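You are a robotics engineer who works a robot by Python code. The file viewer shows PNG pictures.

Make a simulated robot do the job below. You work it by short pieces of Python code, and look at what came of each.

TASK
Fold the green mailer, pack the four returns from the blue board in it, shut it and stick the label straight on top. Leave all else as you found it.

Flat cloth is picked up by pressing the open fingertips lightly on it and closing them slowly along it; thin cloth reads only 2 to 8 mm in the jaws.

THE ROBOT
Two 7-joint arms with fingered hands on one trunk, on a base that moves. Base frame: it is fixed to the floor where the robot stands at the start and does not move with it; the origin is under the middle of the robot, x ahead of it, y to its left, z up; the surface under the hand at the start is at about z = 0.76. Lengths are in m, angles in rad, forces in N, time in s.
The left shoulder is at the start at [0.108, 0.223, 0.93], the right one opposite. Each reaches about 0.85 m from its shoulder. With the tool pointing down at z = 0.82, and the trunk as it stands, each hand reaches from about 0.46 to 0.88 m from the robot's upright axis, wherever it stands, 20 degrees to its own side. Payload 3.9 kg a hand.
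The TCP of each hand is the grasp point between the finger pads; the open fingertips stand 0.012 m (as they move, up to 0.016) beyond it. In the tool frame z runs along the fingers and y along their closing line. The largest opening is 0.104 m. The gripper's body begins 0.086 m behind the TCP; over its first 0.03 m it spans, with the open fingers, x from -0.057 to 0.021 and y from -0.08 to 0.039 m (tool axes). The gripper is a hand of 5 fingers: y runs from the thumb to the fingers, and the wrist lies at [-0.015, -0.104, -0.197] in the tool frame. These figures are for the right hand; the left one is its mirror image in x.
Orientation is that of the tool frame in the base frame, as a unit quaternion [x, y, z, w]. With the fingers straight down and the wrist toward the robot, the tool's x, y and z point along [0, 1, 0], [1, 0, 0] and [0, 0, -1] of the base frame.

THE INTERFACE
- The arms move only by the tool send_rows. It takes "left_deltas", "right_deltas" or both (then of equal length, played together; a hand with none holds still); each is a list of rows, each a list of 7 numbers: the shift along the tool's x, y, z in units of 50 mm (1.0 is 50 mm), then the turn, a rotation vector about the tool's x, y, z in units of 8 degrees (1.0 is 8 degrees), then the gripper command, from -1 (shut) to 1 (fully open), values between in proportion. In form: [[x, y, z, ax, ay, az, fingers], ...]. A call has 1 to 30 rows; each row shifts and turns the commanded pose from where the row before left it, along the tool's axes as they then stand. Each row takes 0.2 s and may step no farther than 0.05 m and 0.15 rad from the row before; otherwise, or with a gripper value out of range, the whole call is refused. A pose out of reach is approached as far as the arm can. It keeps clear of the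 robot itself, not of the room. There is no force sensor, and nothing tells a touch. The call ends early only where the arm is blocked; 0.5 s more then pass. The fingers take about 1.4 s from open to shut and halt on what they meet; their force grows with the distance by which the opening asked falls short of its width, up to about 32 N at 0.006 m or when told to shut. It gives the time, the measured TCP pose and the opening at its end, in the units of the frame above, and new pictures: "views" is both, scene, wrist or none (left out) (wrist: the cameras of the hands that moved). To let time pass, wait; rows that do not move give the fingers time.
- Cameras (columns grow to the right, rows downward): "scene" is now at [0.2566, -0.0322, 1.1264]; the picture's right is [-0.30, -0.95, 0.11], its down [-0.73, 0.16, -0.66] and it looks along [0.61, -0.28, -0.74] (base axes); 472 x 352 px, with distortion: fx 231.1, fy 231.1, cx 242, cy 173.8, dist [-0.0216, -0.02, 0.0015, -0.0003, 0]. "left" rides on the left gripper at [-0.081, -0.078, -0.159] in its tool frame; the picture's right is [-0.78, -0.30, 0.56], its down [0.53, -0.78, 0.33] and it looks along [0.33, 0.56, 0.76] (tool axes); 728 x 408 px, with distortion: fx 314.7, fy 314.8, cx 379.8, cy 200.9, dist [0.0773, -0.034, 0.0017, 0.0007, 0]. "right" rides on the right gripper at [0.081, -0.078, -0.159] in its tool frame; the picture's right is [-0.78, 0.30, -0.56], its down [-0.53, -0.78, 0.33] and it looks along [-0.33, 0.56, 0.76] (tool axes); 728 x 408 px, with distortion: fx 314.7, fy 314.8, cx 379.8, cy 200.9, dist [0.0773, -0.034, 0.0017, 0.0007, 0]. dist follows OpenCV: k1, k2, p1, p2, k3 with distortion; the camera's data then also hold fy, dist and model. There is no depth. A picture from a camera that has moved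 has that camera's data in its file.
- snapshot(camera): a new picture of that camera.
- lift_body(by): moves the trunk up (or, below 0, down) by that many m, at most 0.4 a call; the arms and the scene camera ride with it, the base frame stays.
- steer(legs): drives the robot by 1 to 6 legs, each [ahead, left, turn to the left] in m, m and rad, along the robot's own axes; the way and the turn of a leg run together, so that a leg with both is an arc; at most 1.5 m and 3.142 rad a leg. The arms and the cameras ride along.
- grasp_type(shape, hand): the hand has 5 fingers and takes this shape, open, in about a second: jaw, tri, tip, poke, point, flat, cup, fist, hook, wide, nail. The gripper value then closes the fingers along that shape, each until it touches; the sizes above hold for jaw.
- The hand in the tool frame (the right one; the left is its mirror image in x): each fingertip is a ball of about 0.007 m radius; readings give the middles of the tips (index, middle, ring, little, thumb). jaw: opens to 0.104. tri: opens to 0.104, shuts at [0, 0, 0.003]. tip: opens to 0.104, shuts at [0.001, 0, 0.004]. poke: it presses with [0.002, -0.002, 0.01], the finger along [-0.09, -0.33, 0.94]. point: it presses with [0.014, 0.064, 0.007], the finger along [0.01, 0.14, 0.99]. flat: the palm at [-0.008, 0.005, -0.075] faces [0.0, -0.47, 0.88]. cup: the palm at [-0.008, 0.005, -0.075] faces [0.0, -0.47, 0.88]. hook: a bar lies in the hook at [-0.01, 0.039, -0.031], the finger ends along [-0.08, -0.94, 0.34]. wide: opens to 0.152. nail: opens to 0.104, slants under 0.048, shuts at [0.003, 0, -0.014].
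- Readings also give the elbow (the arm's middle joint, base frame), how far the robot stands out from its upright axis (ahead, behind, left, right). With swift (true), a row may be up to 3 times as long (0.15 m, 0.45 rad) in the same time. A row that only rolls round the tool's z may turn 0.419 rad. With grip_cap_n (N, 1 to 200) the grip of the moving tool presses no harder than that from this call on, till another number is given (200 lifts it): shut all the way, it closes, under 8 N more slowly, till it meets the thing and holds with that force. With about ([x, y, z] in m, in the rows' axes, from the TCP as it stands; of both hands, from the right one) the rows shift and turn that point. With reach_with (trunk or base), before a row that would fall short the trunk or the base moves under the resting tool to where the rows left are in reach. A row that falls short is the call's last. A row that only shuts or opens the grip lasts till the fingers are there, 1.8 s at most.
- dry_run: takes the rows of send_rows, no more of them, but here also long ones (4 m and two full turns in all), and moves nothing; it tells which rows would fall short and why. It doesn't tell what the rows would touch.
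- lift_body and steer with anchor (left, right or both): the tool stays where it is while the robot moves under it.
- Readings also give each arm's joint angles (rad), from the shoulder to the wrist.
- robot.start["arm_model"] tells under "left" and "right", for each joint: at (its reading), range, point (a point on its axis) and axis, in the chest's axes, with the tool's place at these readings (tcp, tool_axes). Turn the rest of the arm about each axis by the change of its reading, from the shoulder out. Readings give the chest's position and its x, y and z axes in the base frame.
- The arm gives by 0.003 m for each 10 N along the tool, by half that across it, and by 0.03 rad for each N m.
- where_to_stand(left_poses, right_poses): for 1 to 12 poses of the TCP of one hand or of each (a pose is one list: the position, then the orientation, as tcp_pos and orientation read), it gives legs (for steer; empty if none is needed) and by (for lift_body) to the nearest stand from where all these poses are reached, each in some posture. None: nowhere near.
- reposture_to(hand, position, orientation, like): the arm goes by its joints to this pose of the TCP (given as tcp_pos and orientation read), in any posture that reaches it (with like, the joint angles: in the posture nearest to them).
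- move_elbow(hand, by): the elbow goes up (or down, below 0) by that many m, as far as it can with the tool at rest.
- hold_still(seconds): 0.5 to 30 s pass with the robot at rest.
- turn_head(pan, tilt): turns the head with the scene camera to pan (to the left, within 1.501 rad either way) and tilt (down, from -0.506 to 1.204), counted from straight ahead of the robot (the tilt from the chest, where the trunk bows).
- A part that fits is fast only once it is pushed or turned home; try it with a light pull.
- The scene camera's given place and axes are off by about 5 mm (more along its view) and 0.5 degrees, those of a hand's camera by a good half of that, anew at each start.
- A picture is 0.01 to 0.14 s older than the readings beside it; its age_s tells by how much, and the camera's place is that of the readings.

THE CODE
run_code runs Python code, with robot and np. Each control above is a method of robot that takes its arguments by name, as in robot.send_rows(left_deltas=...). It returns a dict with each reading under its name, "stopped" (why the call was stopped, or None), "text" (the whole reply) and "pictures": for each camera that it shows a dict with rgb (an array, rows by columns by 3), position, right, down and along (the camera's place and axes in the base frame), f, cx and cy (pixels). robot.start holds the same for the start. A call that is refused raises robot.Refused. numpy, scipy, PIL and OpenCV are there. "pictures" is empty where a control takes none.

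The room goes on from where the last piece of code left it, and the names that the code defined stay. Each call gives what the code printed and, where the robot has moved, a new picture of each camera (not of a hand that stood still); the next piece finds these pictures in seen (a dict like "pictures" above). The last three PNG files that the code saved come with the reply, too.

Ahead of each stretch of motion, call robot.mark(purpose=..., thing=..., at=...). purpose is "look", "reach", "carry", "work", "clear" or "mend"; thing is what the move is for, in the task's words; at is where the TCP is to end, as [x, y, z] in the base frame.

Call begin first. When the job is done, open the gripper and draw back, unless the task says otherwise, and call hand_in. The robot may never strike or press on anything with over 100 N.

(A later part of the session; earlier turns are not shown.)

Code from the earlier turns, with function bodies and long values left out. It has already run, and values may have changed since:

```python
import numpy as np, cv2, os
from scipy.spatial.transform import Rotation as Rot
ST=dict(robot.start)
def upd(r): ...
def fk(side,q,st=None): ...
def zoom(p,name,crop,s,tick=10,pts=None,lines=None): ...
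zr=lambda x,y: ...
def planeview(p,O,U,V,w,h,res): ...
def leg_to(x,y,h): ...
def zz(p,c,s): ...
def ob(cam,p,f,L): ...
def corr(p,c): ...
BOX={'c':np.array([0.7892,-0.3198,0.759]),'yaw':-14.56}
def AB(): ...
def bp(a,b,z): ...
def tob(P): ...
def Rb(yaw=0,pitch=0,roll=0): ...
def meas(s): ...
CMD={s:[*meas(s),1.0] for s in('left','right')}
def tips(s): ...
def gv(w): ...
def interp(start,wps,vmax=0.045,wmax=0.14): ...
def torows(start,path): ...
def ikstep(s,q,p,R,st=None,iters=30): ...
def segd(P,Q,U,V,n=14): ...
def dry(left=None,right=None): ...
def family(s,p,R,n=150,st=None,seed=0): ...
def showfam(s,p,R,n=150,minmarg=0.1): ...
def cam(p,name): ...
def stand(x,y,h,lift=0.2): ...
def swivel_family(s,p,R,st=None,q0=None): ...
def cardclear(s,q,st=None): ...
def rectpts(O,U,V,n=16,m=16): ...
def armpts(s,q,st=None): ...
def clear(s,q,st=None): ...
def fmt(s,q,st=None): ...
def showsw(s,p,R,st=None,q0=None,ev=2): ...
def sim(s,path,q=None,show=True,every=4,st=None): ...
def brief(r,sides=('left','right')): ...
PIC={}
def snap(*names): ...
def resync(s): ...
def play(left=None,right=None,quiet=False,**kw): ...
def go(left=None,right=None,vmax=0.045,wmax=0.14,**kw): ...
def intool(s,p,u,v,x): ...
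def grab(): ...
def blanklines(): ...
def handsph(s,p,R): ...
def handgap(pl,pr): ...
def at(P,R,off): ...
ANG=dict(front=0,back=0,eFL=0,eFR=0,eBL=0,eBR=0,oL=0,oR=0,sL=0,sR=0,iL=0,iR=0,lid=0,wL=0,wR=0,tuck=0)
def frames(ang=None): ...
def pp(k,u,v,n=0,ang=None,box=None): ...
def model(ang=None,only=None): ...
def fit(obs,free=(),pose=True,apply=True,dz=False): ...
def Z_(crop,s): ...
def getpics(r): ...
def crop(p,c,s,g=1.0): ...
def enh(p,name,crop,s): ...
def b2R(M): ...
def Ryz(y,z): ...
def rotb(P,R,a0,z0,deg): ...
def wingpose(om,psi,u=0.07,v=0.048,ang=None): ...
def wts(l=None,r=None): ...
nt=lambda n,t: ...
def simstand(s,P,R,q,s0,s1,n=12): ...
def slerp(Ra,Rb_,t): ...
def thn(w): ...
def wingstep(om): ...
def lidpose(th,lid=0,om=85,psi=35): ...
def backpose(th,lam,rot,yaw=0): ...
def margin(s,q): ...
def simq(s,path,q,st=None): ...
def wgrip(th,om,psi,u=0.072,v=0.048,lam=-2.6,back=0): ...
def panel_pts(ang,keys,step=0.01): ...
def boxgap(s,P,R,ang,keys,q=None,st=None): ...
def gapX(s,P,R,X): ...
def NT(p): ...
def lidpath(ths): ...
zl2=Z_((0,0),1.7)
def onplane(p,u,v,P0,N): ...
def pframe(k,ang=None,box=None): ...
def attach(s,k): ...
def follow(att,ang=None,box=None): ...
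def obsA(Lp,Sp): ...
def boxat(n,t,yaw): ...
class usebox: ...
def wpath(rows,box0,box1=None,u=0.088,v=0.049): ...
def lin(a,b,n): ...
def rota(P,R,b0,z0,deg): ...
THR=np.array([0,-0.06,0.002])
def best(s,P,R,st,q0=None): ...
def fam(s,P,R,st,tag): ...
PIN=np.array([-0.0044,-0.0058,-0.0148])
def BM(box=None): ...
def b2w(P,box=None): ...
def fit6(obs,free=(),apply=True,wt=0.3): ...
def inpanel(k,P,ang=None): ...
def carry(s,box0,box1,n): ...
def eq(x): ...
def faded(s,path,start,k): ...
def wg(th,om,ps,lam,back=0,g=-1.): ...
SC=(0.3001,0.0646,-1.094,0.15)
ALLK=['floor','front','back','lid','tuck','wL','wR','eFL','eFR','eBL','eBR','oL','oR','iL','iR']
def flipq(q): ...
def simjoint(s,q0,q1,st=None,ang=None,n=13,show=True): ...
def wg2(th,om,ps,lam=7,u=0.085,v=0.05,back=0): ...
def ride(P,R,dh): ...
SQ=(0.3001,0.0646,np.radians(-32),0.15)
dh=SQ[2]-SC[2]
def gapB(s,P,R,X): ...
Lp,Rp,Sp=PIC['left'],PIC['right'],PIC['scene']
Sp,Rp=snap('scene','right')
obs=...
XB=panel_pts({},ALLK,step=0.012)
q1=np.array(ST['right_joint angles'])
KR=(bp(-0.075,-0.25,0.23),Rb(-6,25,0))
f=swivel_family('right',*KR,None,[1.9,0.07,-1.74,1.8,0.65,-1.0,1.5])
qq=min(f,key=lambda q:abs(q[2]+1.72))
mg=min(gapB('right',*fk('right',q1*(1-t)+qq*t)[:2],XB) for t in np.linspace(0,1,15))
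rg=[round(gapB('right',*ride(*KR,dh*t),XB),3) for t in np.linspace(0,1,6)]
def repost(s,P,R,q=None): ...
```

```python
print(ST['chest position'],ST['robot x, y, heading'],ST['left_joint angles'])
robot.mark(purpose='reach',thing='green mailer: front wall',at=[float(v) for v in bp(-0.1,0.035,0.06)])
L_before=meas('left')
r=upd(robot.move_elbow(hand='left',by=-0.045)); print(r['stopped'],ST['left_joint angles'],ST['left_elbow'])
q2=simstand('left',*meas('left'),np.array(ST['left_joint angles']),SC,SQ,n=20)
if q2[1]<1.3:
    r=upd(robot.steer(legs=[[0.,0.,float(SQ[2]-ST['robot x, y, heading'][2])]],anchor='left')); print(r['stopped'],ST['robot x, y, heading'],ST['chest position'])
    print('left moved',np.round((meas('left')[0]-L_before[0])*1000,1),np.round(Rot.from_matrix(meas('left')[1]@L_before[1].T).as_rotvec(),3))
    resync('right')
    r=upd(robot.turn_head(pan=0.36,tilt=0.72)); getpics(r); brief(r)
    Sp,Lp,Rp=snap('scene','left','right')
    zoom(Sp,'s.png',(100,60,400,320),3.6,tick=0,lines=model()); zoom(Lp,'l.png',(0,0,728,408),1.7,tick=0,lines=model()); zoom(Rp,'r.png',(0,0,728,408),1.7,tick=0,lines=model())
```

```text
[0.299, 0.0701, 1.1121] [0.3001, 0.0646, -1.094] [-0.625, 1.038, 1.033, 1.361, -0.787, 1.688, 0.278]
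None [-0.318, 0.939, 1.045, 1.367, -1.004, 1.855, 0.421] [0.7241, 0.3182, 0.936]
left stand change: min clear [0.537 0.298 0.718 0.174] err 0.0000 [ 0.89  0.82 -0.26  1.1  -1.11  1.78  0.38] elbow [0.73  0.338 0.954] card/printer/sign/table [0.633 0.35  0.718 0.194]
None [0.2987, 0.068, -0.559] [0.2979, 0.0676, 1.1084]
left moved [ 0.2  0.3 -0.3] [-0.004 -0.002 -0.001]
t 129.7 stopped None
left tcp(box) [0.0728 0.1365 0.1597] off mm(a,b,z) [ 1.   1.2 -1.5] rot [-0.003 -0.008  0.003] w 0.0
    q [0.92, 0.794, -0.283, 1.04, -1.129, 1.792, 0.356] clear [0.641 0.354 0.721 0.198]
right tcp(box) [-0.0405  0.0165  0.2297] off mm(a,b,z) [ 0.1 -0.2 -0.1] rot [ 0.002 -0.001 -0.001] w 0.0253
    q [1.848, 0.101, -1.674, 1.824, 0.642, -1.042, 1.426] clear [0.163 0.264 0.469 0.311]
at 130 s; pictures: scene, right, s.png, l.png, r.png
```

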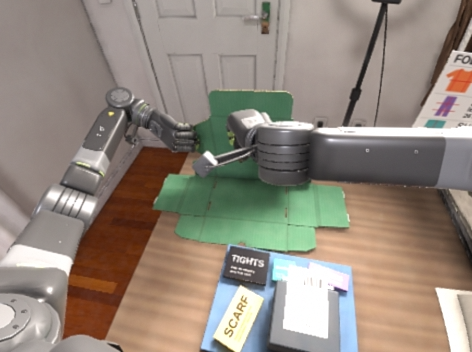

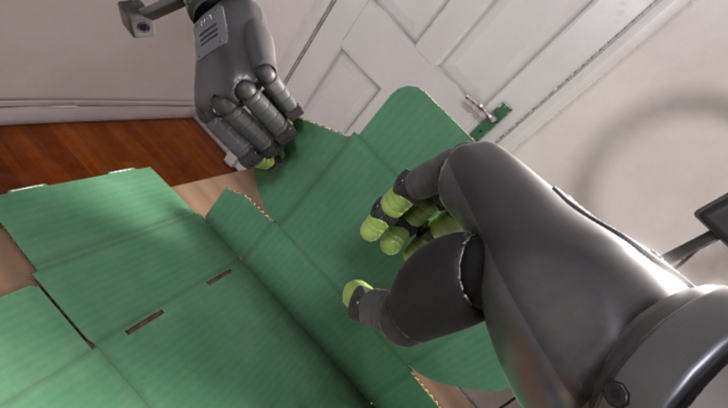

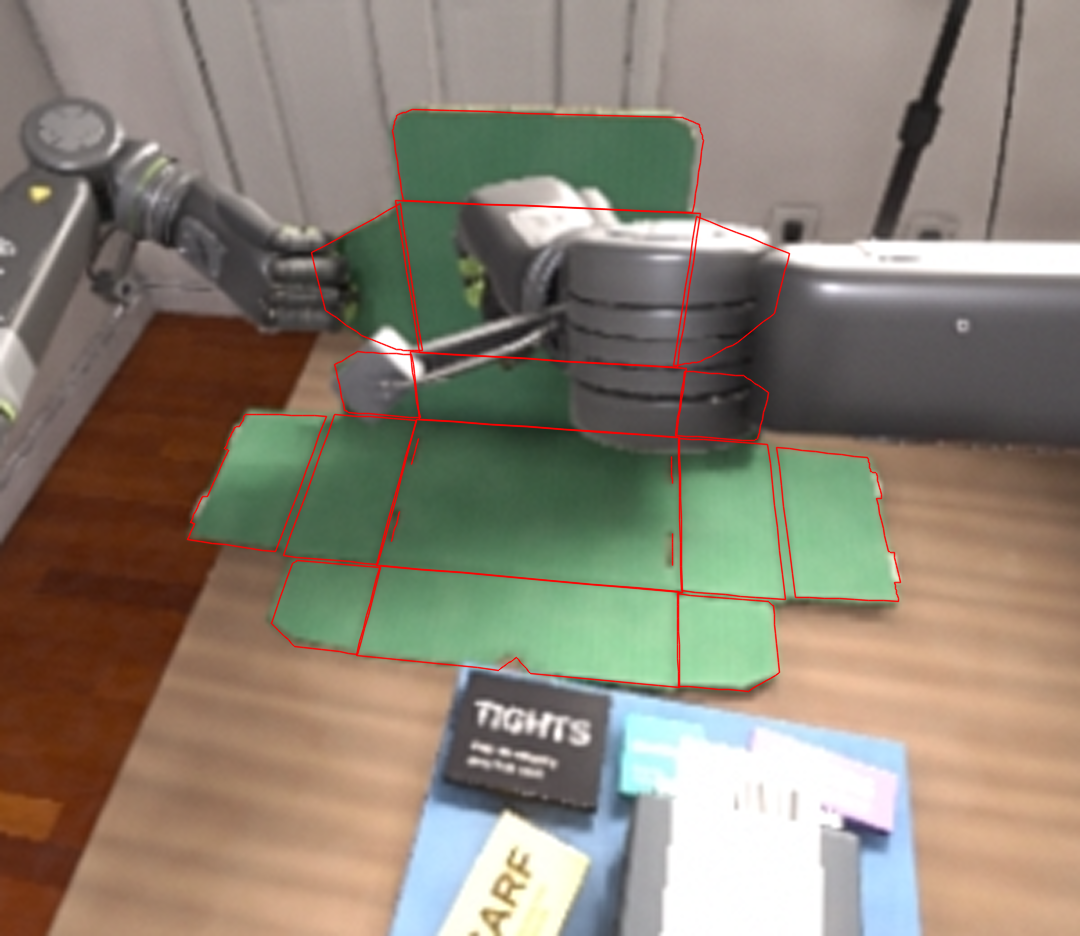

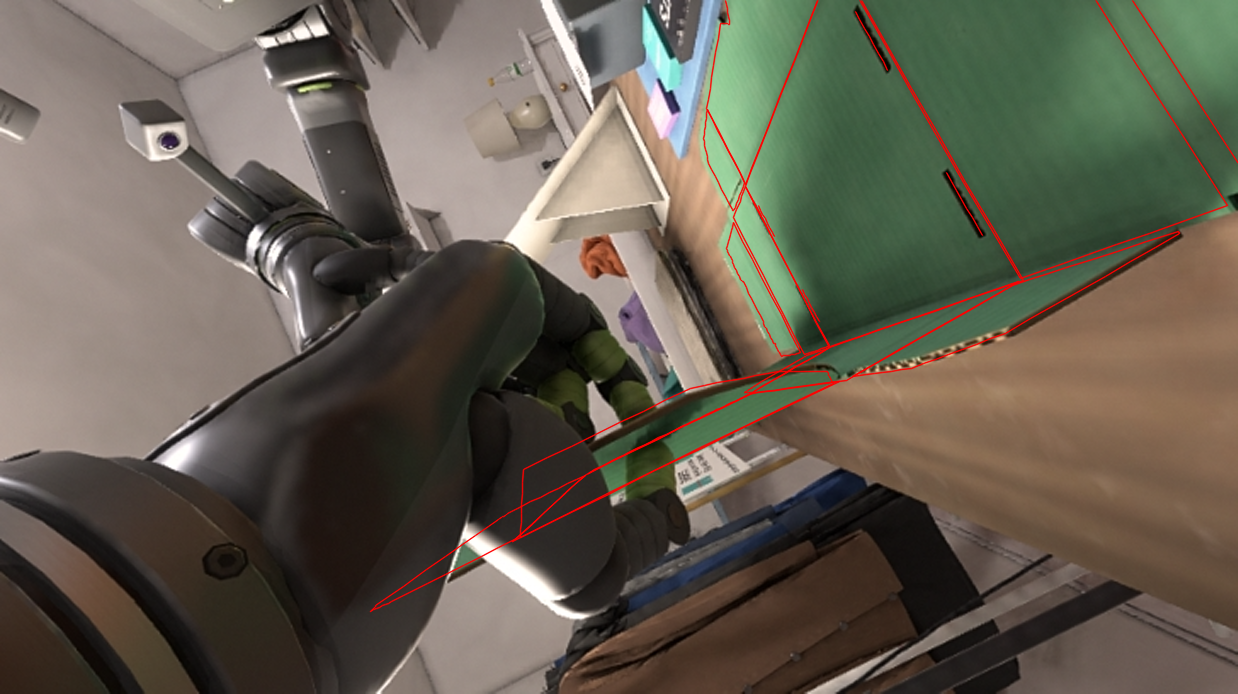

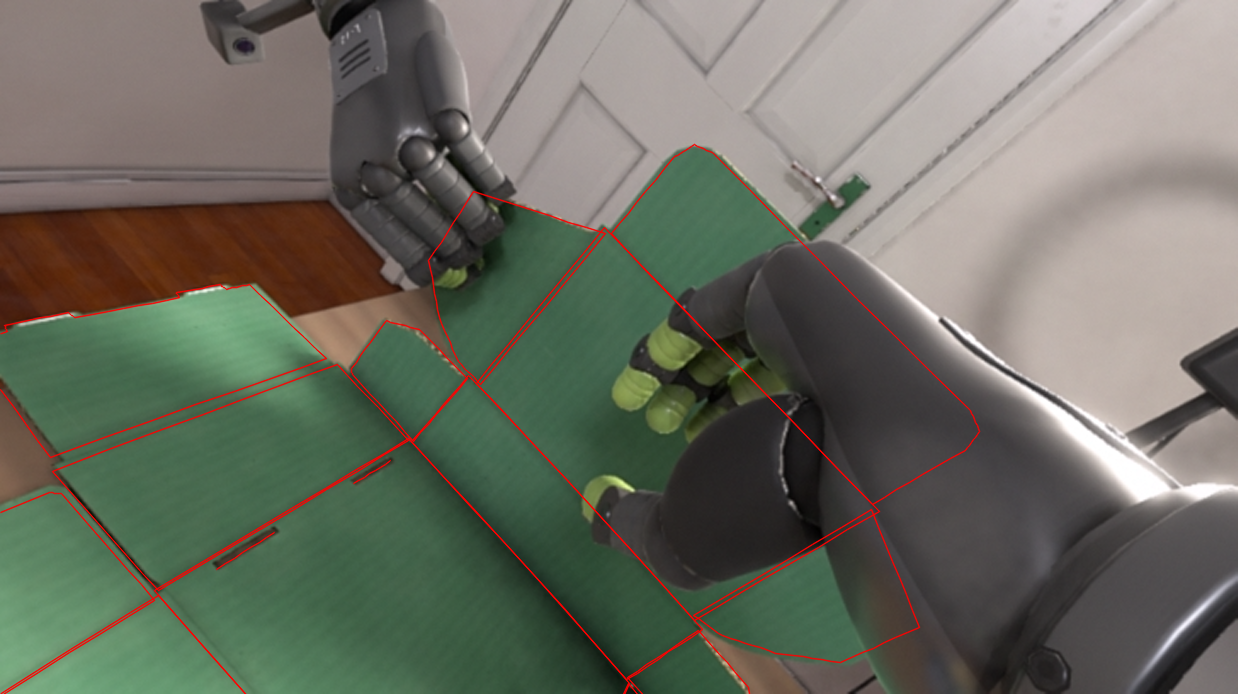

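```python
A,B=AB(); L0=[x for x in CMD['left']]
def tilt(f,deg=16,da=0.02,pb=4):
    P,R,g=L0; C=P+R@PIN; R=Rot.from_rotvec(B*np.radians(pb*f)).as_matrix()@R; P=at(C,R,PIN)
    P,R=rota(P,R,-0.16,0,deg*f*0.87); return (P+A*da*min(1,f*1.5),R,g)
pl=[tilt(f) for f in np.linspace(0,1,7)[1:]]
print(np.round(tob(pl[-1][0]+pl[-1][1]@PIN),3)); ql=sim('left',pl,every=3)
R1=Rb(6,36); 
HV=(at(bp(-0.165,0.04,0.05),R1,THR),R1,1.0)
pr=interp(CMD['right'],[(*HV,6)]); qr=sim('right',pr,every=2); print(handgap(pl,pr))
dry(left=pl,right=pr)
```

```text
[0.09  0.103 0.233]
2 [ 1.11  0.75 -0.39  1.01 -1.22  1.83  0.51] elbow [0.748 0.308 0.988] card/printer/sign/table [0.641 0.355 0.687 0.228] err 0.0000
5 [ 1.25  0.7  -0.47  1.02 -1.3   1.86  0.66] elbow [0.761 0.284 1.014] card/printer/sign/table [0.641 0.355 0.651 0.254] err 0.0000
left rows 6 min clear [0.641 0.354 0.651 0.209] max err 0.0000
1 [ 1.74  0.03 -1.75  1.91  0.39 -1.26  1.64] elbow [ 0.496 -0.304  1.125] card/printer/sign/table [0.149 0.207 0.464 0.259] err 0.0000
3 [ 1.62 -0.08 -1.86  1.92  0.21 -1.49  1.8 ] elbow [ 0.512 -0.272  1.085] card/printer/sign/table [0.156 0.159 0.469 0.206] err 0.0000
5 [ 1.49 -0.21 -1.98  1.86  0.07 -1.7   1.93] elbow [ 0.521 -0.233  1.041] card/printer/sign/table [0.183 0.126 0.488 0.152] err 0.0000
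right rows 6 min clear [0.149 0.126 0.464 0.152] max err 0.0000
[0.103 0.096 0.101 0.116 0.135 0.16 ]
every row is in reach
left fingertips at the last pose, as now bent (base frame): [[0.94, 0.018, 0.992], [0.936, 0.044, 1.029], [0.936, 0.038, 1.044], [0.936, 0.037, 1.059], [0.955, 0.018, 0.996]]
right fingertips at the last pose, as now bent (base frame): [[0.752, 0.029, 0.857], [0.748, 0.013, 0.856], [0.743, -0.002, 0.86], [0.734, -0.017, 0.871], [0.718, 0.031, 0.834]]
at 130 s; pictures: scene
```

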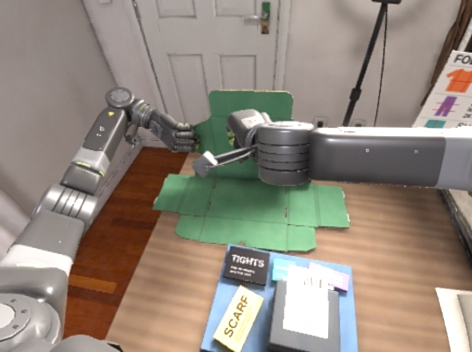

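```python
robot.mark(purpose='reach',thing='green mailer: front wall',at=[float(v) for v in HV[0]])
B2={k:(v.copy() if hasattr(v,'copy') else v) for k,v in BOX.items()}
r=play(left=pl,right=pr,views='both',grip_cap_n=15)
Sp,Lp,Rp=PIC['scene'],PIC['left'],PIC['right']
BOX.update(rx=14,c=bp(0.02,-0.005,0.039))
print(np.array(ST['left_fingertips'])[[0,4]],np.array(ST['right_fingertips'])); print(inpanel('wL',tips('left')[[0,4]]))
zoom(Sp,'s.png',(100,60,400,320),3.6,tick=0,lines=model()); zoom(Lp,'l.png',(0,0,728,408),1.7,tick=0,lines=model()); zoom(Rp,'r.png',(0,0,728,408),1.7,tick=0,lines=model())
```

```text
t 132.0 stopped None
left tcp(box) [0.09   0.0879 0.2256] off mm(a,b,z) [-1.6  0.1 -1.8] rot [-0.009 -0.011  0.007] w 0.0
    q [1.23, 0.728, -0.485, 1.056, -1.265, 1.824, 0.665] clear [0.641 0.356 0.654 0.252]
right tcp(box) [-0.1171  0.0467  0.0883] off mm(a,b,z) [0.8 1.8 1.4] rot [0.001 0.    0.001] w 0.0975
    q [1.227, -0.126, -1.794, 1.862, -0.166, -1.686, 1.627] clear [0.162 0.109 0.504 0.153]
[[-0.0057  0.0017 -0.0155]
 [-0.0027 -0.0132 -0.0152]] [[ 0.0058  0.0558  0.004 ]
 [-0.0112  0.0598  0.004 ]
 [-0.0273  0.0605  0.    ]
 [-0.0424  0.0544 -0.0175]
 [ 0.001  -0.0593  0.0012]]
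[[ 0.0791  0.0493  0.0081]
 [ 0.0822  0.0498 -0.0068]]
at 132 s; pictures: scene, right, left, s.png, l.png, r.png
```

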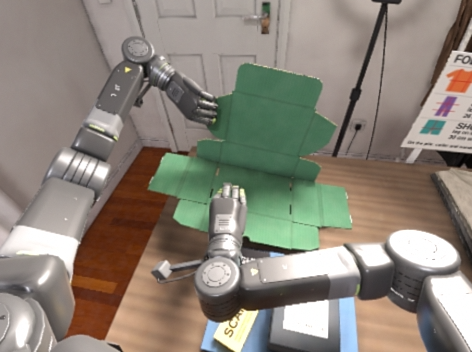

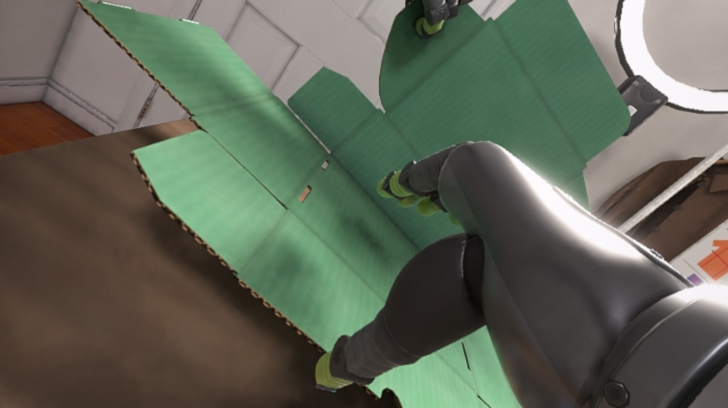

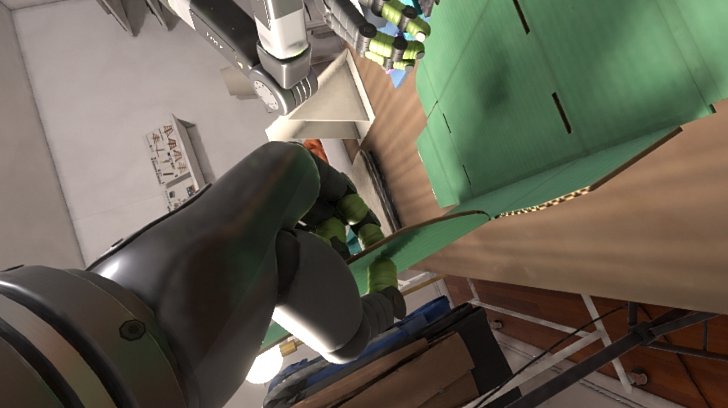

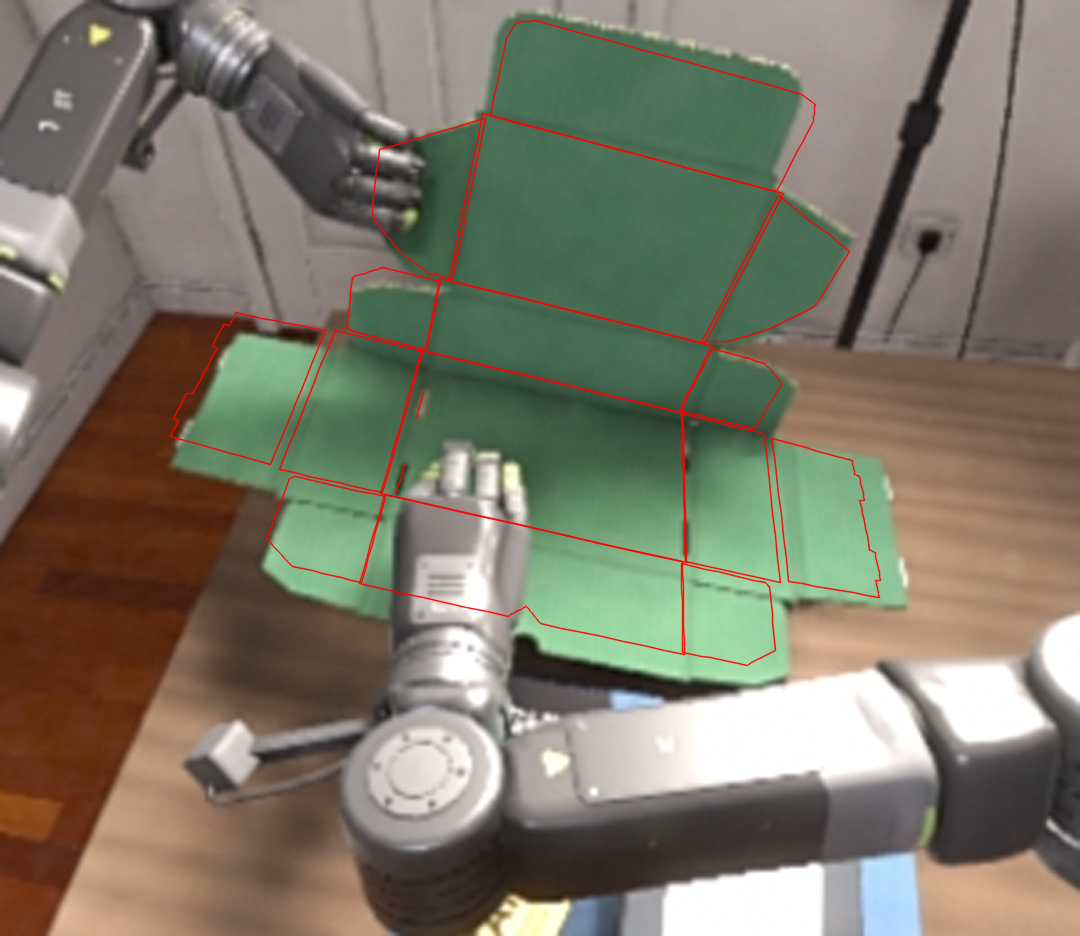

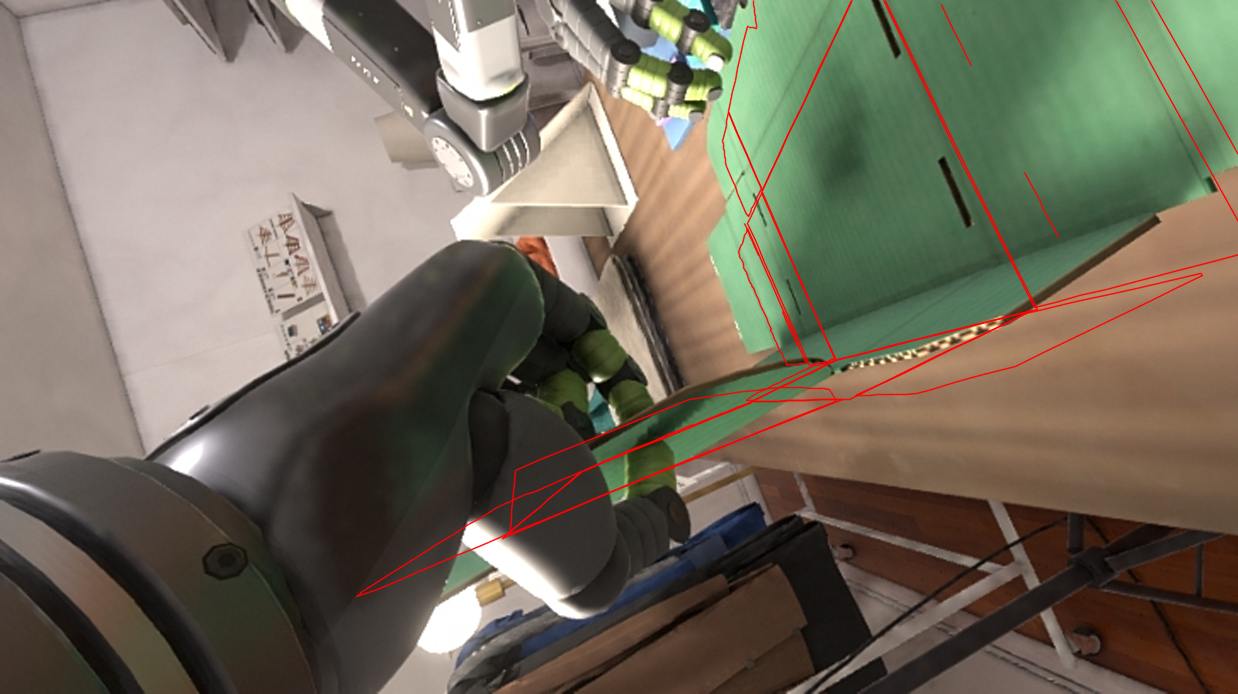

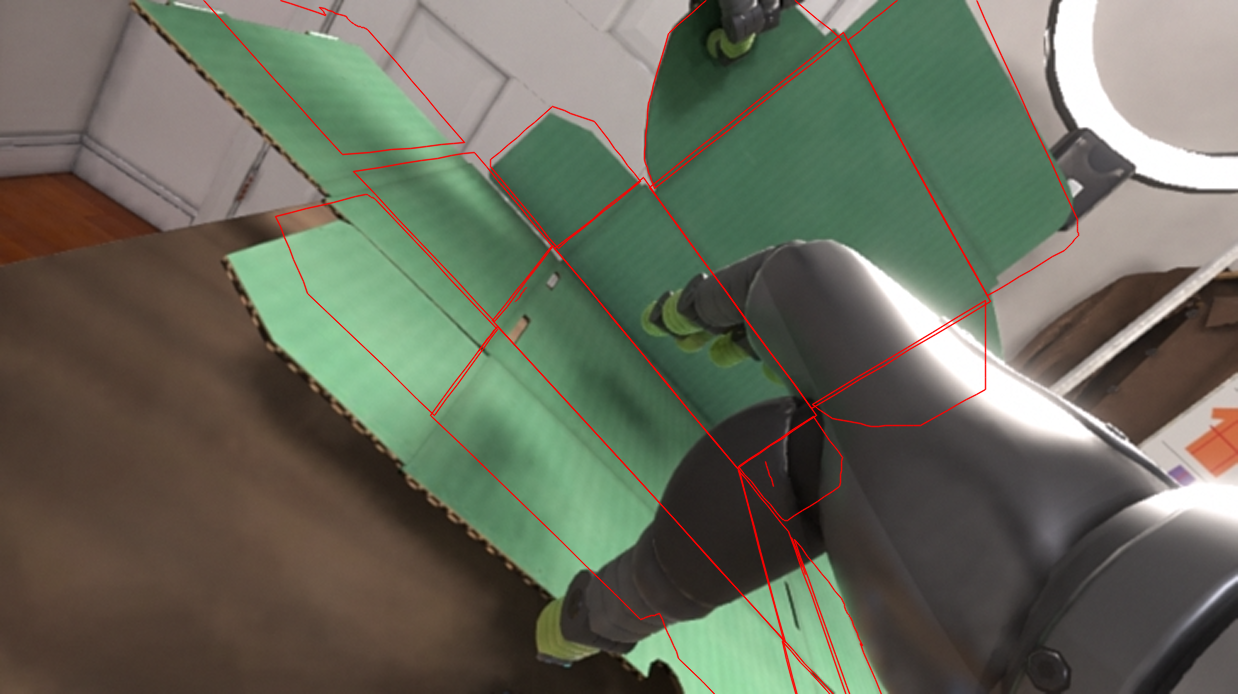

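```python
zs=Z_((100,60),3.6)
obs=[(Lp,'floor',0.1115,0.0555,*zl2(968,224)),(Lp,'floor',0.1115,0.0255,*zl2(941,159)),(Lp,'floor',0.1115,-0.0255,*zl2(897,56)),(Lp,'eBL',0.004,0.071,*zl2(1157,215)),(Lp,'eBL',0.0584,0.071,*zl2(1003,319)),(Lp,'lid',0.1083,0,*zl2(836,371)),
     (Lp,'iR',-0.0703,0.0766,*zl2(708,240)),(Lp,'iR',0.0703,0.0766,*zl2(748,352)),
     (Rp,'eFL',0.0584,0.071,*zl2(226,257)),(Rp,'front',0.116,0.0768,*zl2(405,467)),(Rp,'front',0,0.066,*zl2(660,660)),(Rp,'floor',0.118,-0.0784,*zl2(488,354)),(Rp,'iL',-0.0703,0.0766,*zl2(135,3)),(Rp,'lid',0.1083,0,*zl2(652,190)),(Rp,'lid',-0.103,0.1485,*zl2(997,282)),
     (Sp,'iR',-0.0703,0.0766,*zs(905,606)),(Sp,'iR',0.0703,0.0766,*zs(881,460)),(Sp,'front',0,0.066,*zs(528,635)),(Sp,'iL',-0.0703,0.0766,*zs(171,466)),(Sp,'front',-0.116,0.0768,*zs(686,679))]
fit6(obs,free=('back','lid','oR','oL','front','eBL'))
print('corner heights',[round(float(b2w([a,b,0])[2]-0.761),4) for a,b in((-.078,-.119),(.078,-.119),(-.078,.119),(.078,.119))])
print('thumb in front wall',inpanel('front',tips('right')))
for b in(0.08,0.04,0,-0.04): print(b,np.round(pp('front',b,0.0768,-0.003)-[0,0,0.761],4),NT(pp('front',b,0.0768)))
zoom(Sp,'s.png',(100,60,400,320),3.6,tick=0,lines=model()); zoom(Rp,'r.png',(0,0,728,408),1.7,tick=0,lines=model())
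```

```text
{'c': array([ 0.8276, -0.0646,  0.8022]), 'yaw': np.float64(-19.7064), 'rx': np.float64(10.7478), 'ry': np.float64(-0.9158)} [0.801 0.216] {'back': 78.4, 'lid': 4.6, 'oR': 3.6, 'oL': -0.1, 'front': 0.2, 'eBL': 1.4} res [ 1.5  1.9  0.6  2.5 -0.7  0.8  1.9  0.7 -1.8 -0.8 -1.6  3.1 -0.8  1.4  1.5  1.3  0.6  0.5 -3.  -0.8  4.8  3.6 -3.1 -1.3 -2.1 -1.3 -0.6  2.9 -0.2  0.7  1.2
  1.   0.2  0.8 -0.1 -1.1  0.2 -0.9  1.8  0.3]
corner heights [0.0177, 0.0202, 0.0621, 0.0646]
thumb in front wall [[ 0.0812 -0.0067  0.0618]
 [ 0.0655 -0.0121  0.0671]
 [ 0.0503 -0.0125  0.0737]
 [ 0.0356  0.0005  0.0874]
 [ 0.0525  0.0875  0.0019]]
0.08 [0.7078 0.062  0.0529] [0.646 0.295]
0.04 [0.6947 0.0249 0.0455] [0.646 0.256]
0 [ 0.6816 -0.0121  0.038 ] [0.646 0.216]
-0.04 [ 0.6684 -0.0491  0.0305] [0.646 0.177]
at 132 s; pictures: s.png, r.png
```

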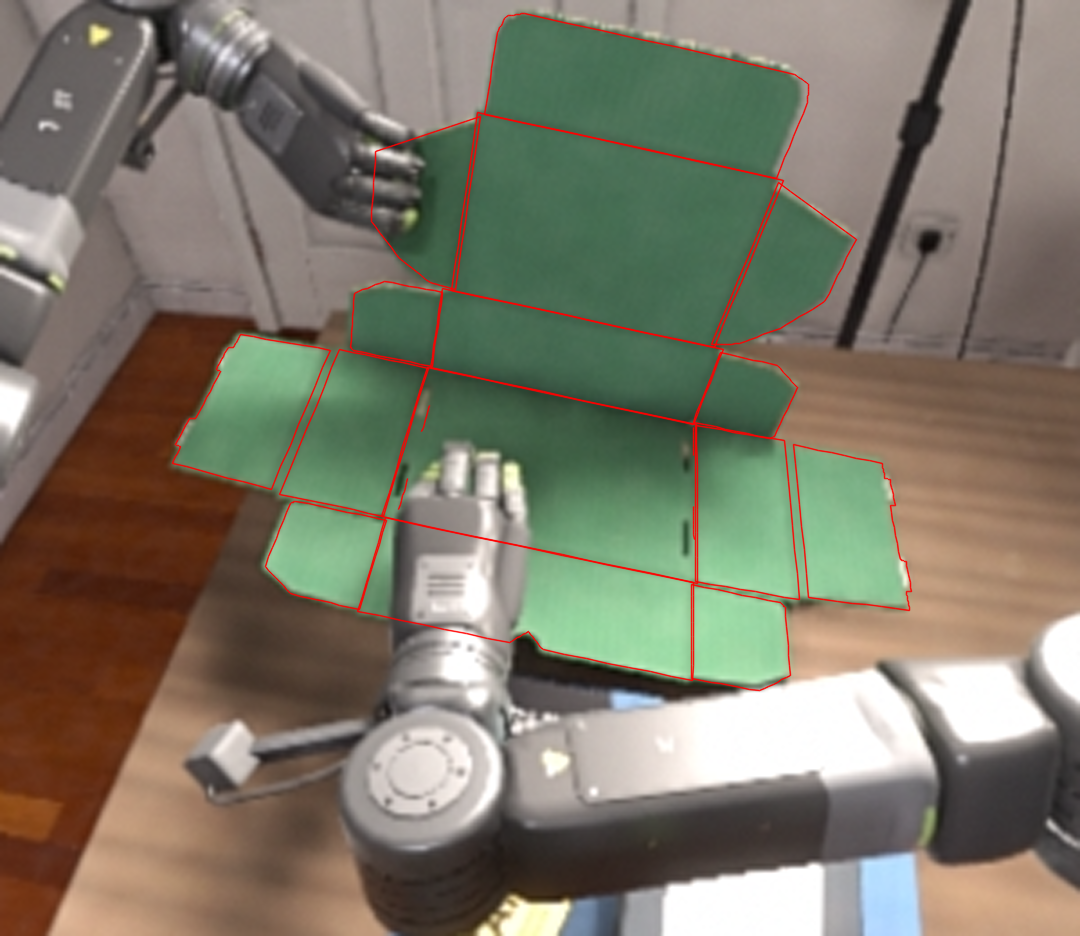

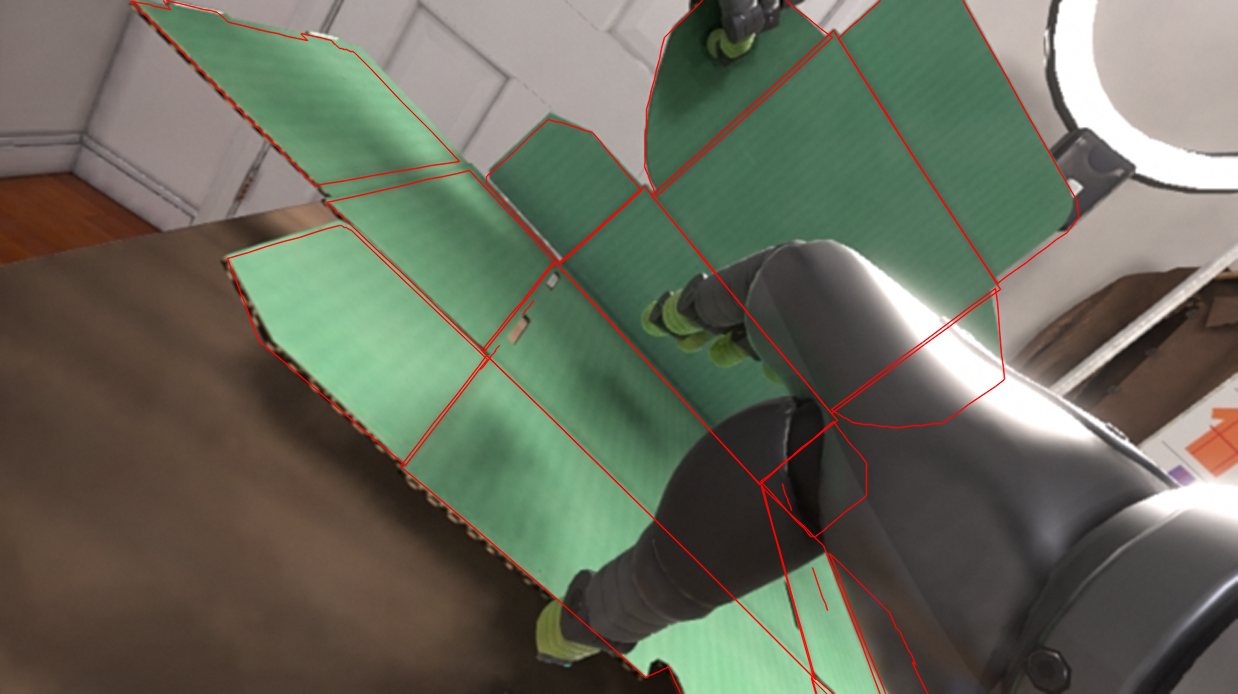

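```python
zoom(Rp,'r.png',(300,210,500,408),5,tick=0,pts=tips('right'))
Pm,Rm=meas('right'); zr=Z_((300,210),5)
```

```text
at 132 s; pictures: r.png
```

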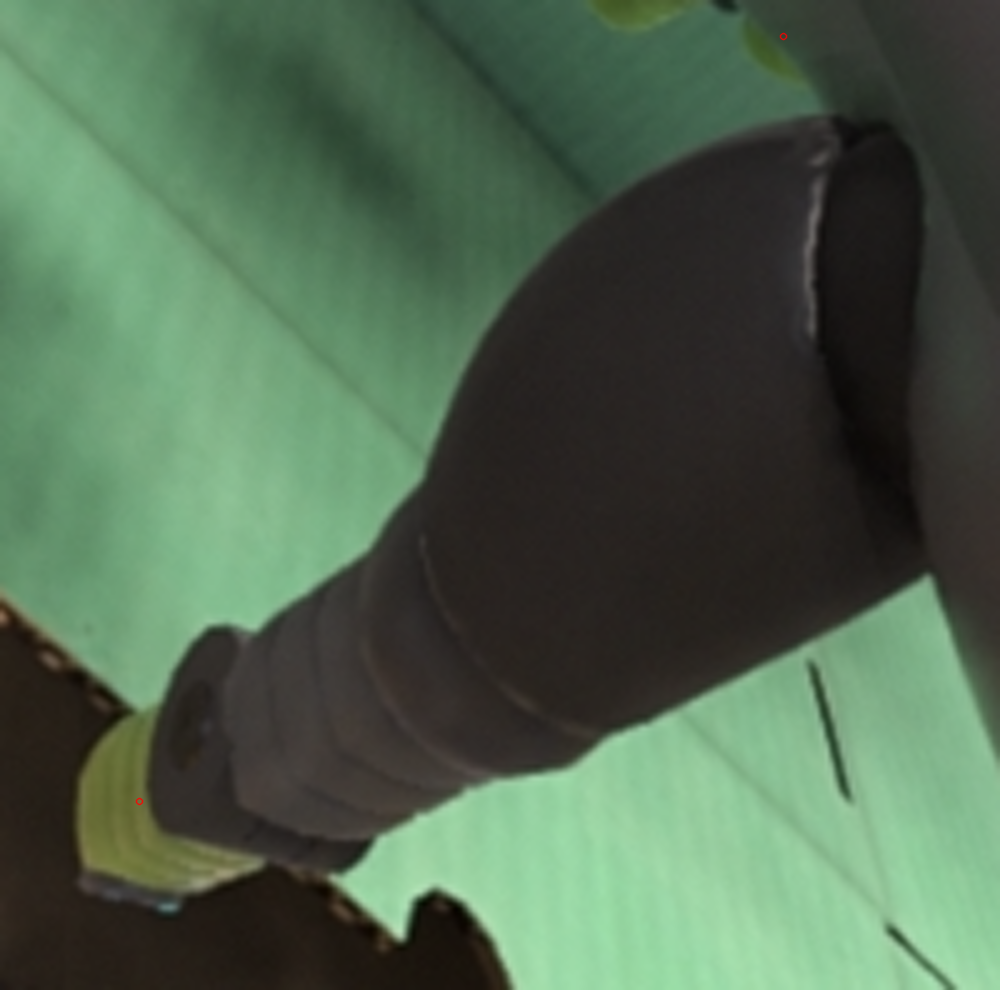

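```python
for nm,px in(('dist joint',(245,745)),('prox mid',(340,705)),('mcp',(470,640)),('thenar mid',(660,430)),('thenar root',(860,340))):
    X=onplane(Rp,*zr(*px),Pm,Rm[:,0]); d=np.linalg.norm(X-Rp['position']); print(nm,np.round(Rm.T@(X-Pm),4),'px/mm %.1f'%(5*314.7/d/1000))
```

```text
dist joint [-0.     -0.0533 -0.0141] px/mm 9.5
prox mid [-0.     -0.0494 -0.0284] px/mm 10.2
mcp [-0.     -0.0439 -0.0452] px/mm 11.1
thenar mid [-0.     -0.0279 -0.063 ] px/mm 11.9
thenar root [-0.     -0.0231 -0.0824] px/mm 13.0
at 132 s; pictures: none, as the robot has not moved
```

```python
THK=np.array([0.001,-0.0303,-0.0146])
RH=Rb(4,36); A,B=AB()
E=pp('front',0.072,0.0768,-0.003); print('edge underside',E-[0,0,0.761],NT(E))
TPRE=E-0.016*A-[0,0,0.016]
P0,R0,_=CMD['right']
path=interp(CMD['right'],[(P0-0.016*A-[0,0,0.006]+0.008*B,RH,gv(0.08),1),(at(TPRE,RH,THK)-0.004*A+[0,0,0.02],RH,gv(0.046),2),(at(TPRE,RH,THK),RH,gv(0.044),2)])
for p,R,g in path:
    w=(g+1)/2*0.104; zt=np.interp(w,[0.048,0.07],[-0.0146,0.002]); print(round(w,3),inpanel('front',[p+R@[0,-(w/2+0.008),zt],p+R@[0.003,(w/2+0.008),zt]]).tolist())
q=sim('right',path,every=5)
robot.mark(purpose='reach',thing='green mailer: front wall',at=[float(v) for v in path[-1][0]])
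r=upd(robot.grasp_type(shape='nail',hand='right')); print(ST['right_fingertips'])
r=play(right=path+[path[-1]],views='both',grip_cap_n=15); snap('left')
Sp,Lp,Rp=PIC['scene'],PIC['left'],PIC['right']
print(np.array(ST['right_fingertips'])[[0,4]]); print(inpanel('front',tips('right')[[0,4]]))
zoom(Rp,'r.png',(0,0,728,408),1.7,tick=0,lines=model())
```

```text
edge underside [0.7052 0.0546 0.0514] [0.646 0.288]
0.08 [[0.0609, 0.0947, -0.001], [0.0795, 0.0168, 0.0519]]
0.063 [[0.066, 0.0943, -0.0025], [0.0818, 0.0301, 0.041]]
0.046 [[0.0717, 0.0973, 0.001], [0.0847, 0.047, 0.035]]
0.045 [[0.0699, 0.095, -0.0086], [0.0828, 0.0455, 0.0248]]
0.044 [[0.0681, 0.0927, -0.0182], [0.0808, 0.044, 0.0147]]
4 [ 1.12 -0.21 -1.89  1.74 -0.24 -1.74  1.71] elbow [ 0.485 -0.209  0.936] card/printer/sign/table [0.188 0.071 0.53  0.107] err 0.0002
right rows 5 min clear [0.179 0.071 0.517 0.107] max err 0.0002
[[0.0007, 0.0574, 0.0014], [-0.0085, -0.0038, -0.0461], [-0.0255, -0.0068, -0.0543], [-0.0363, -0.0092, -0.0576], [0.0001, -0.0601, 0.0007]]
t 134.8 stopped None
right tcp(box) [-0.1378  0.0725  0.    ] off mm(a,b,z) [ 0.5  0.3 -0.2] rot [-0.001  0.006 -0.001] w 0.0437
    q [0.974, -0.175, -1.773, 1.733, -0.389, -1.689, 1.546] clear [0.183 0.056 0.552 0.107]
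[[ 0.0014  0.028  -0.0144]
 [ 0.0022 -0.0297 -0.0146]]
[[ 0.0793  0.0448  0.0133]
 [ 0.0707  0.0921 -0.0185]]
at 135 s; pictures: scene, right, r.png
```

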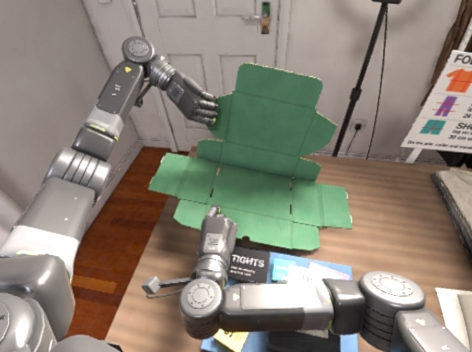

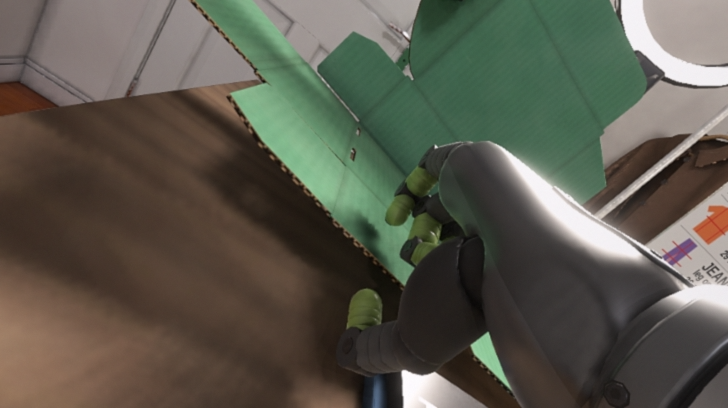

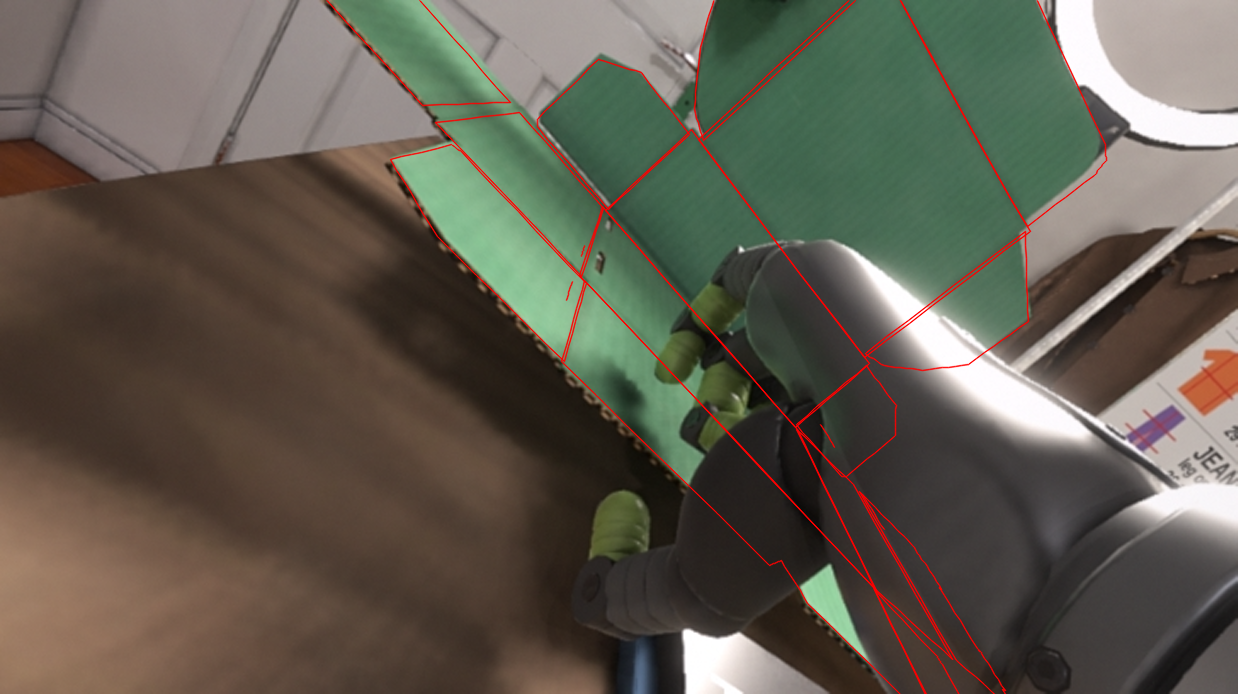

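```python
print(ST['right_elbow']); showsw('right',*meas('right'),None,np.array(ST['right_joint angles']),ev=1)
robot.mark(purpose='reach',thing='green mailer: front wall',at=[float(v) for v in CMD['right'][0]+0.034*A])
r=upd(robot.move_elbow(hand='right',by=0.10)); brief(r,('right',)); print(ST['right_elbow'])
```

```text
[0.4559, -0.2076, 0.8953]
   [ 1.47 -0.36 -2.12  1.73  0.14 -1.75  2.1 ] elbow [ 0.53  -0.182  1.034] card/printer/sign/table [0.228 0.105 0.518 0.107]
   [ 1.35 -0.3  -2.04  1.73  0.   -1.76  1.96] elbow [ 0.518 -0.197  0.999] card/printer/sign/table [0.21  0.095 0.515 0.107]
   [ 1.23 -0.25 -1.96  1.73 -0.13 -1.76  1.82] elbow [ 0.501 -0.205  0.964] card/printer/sign/table [0.196 0.082 0.52  0.107]
   [ 1.1  -0.2  -1.86  1.73 -0.26 -1.73  1.68] elbow [ 0.481 -0.208  0.93 ] card/printer/sign/table [0.187 0.07  0.532 0.107]
   [ 0.98 -0.17 -1.77  1.73 -0.39 -1.68  1.55] elbow [ 0.458 -0.205  0.898] card/printer/sign/table [0.182 0.056 0.552 0.107]
   [ 0.85 -0.15 -1.67  1.73 -0.51 -1.62  1.42] elbow [ 0.432 -0.196  0.868] card/printer/sign/table [0.181 0.034 0.577 0.107]
   [ 0.71 -0.15 -1.56  1.73 -0.62 -1.55  1.3 ] elbow [ 0.404 -0.181  0.842] card/printer/sign/table [0.185 0.015 0.608 0.082]
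   [ 0.57 -0.15 -1.46  1.73 -0.72 -1.46  1.18] elbow [ 0.375 -0.16   0.821] card/printer/sign/table [0.195 0.012 0.643 0.061]
   [ 0.44 -0.18 -1.35  1.73 -0.82 -1.35  1.08] elbow [ 0.346 -0.134  0.805] card/printer/sign/table [0.213 0.024 0.672 0.045]
   [ 0.3  -0.21 -1.25  1.73 -0.91 -1.24  0.97] elbow [ 0.317 -0.103  0.796] card/printer/sign/table [0.239 0.038 0.672 0.036]
   [ 0.16 -0.27 -1.15  1.73 -0.99 -1.11  0.88] elbow [ 0.291 -0.068  0.795] card/printer/sign/table [0.273 0.051 0.672 0.035]
   [ 0.03 -0.33 -1.06  1.73 -1.07 -0.98  0.79] elbow [ 0.267 -0.031  0.801] card/printer/sign/table [0.307 0.067 0.672 0.041]
t 136.1 stopped None
right tcp(box) [-0.1381  0.0722  0.0003] off mm(a,b,z) [0.2 0.  0.1] rot [0.001 0.003 0.001] w 0.0435
    q [1.325, -0.293, -2.035, 1.735, -0.024, -1.772, 1.937] clear [0.209 0.093 0.517 0.107]
[0.5122, -0.2007, 0.9933]
at 136 s; pictures: scene
```

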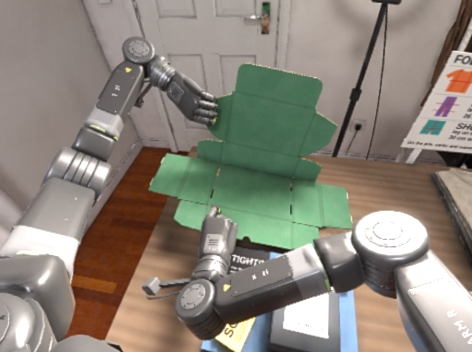

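```python
A,B=AB(); P0,R0,g0=CMD['right']
pr=interp(CMD['right'],[(P0+0.035*A,R0,g0,3)])
r=play(right=pr,views='wrist'); print(inpanel('front',tips('right')[[0,4]]))
zoom(PIC['right'],'r.png',(0,0,728,408),1.7,tick=0,lines=model())
```

```text
t 137.1 stopped None
right tcp(box) [-0.1034  0.0725  0.0008] off mm(a,b,z) [-0.1  0.3  0.6] rot [-0.001  0.003 -0.001] w 0.0435
    q [1.288, -0.25, -1.958, 1.655, -0.073, -1.662, 1.848] clear [0.197 0.089 0.512 0.107]
[[ 0.0789  0.0095  0.0143]
 [ 0.0698  0.0577 -0.0174]]
at 137 s; pictures: scene, right, r.png
```

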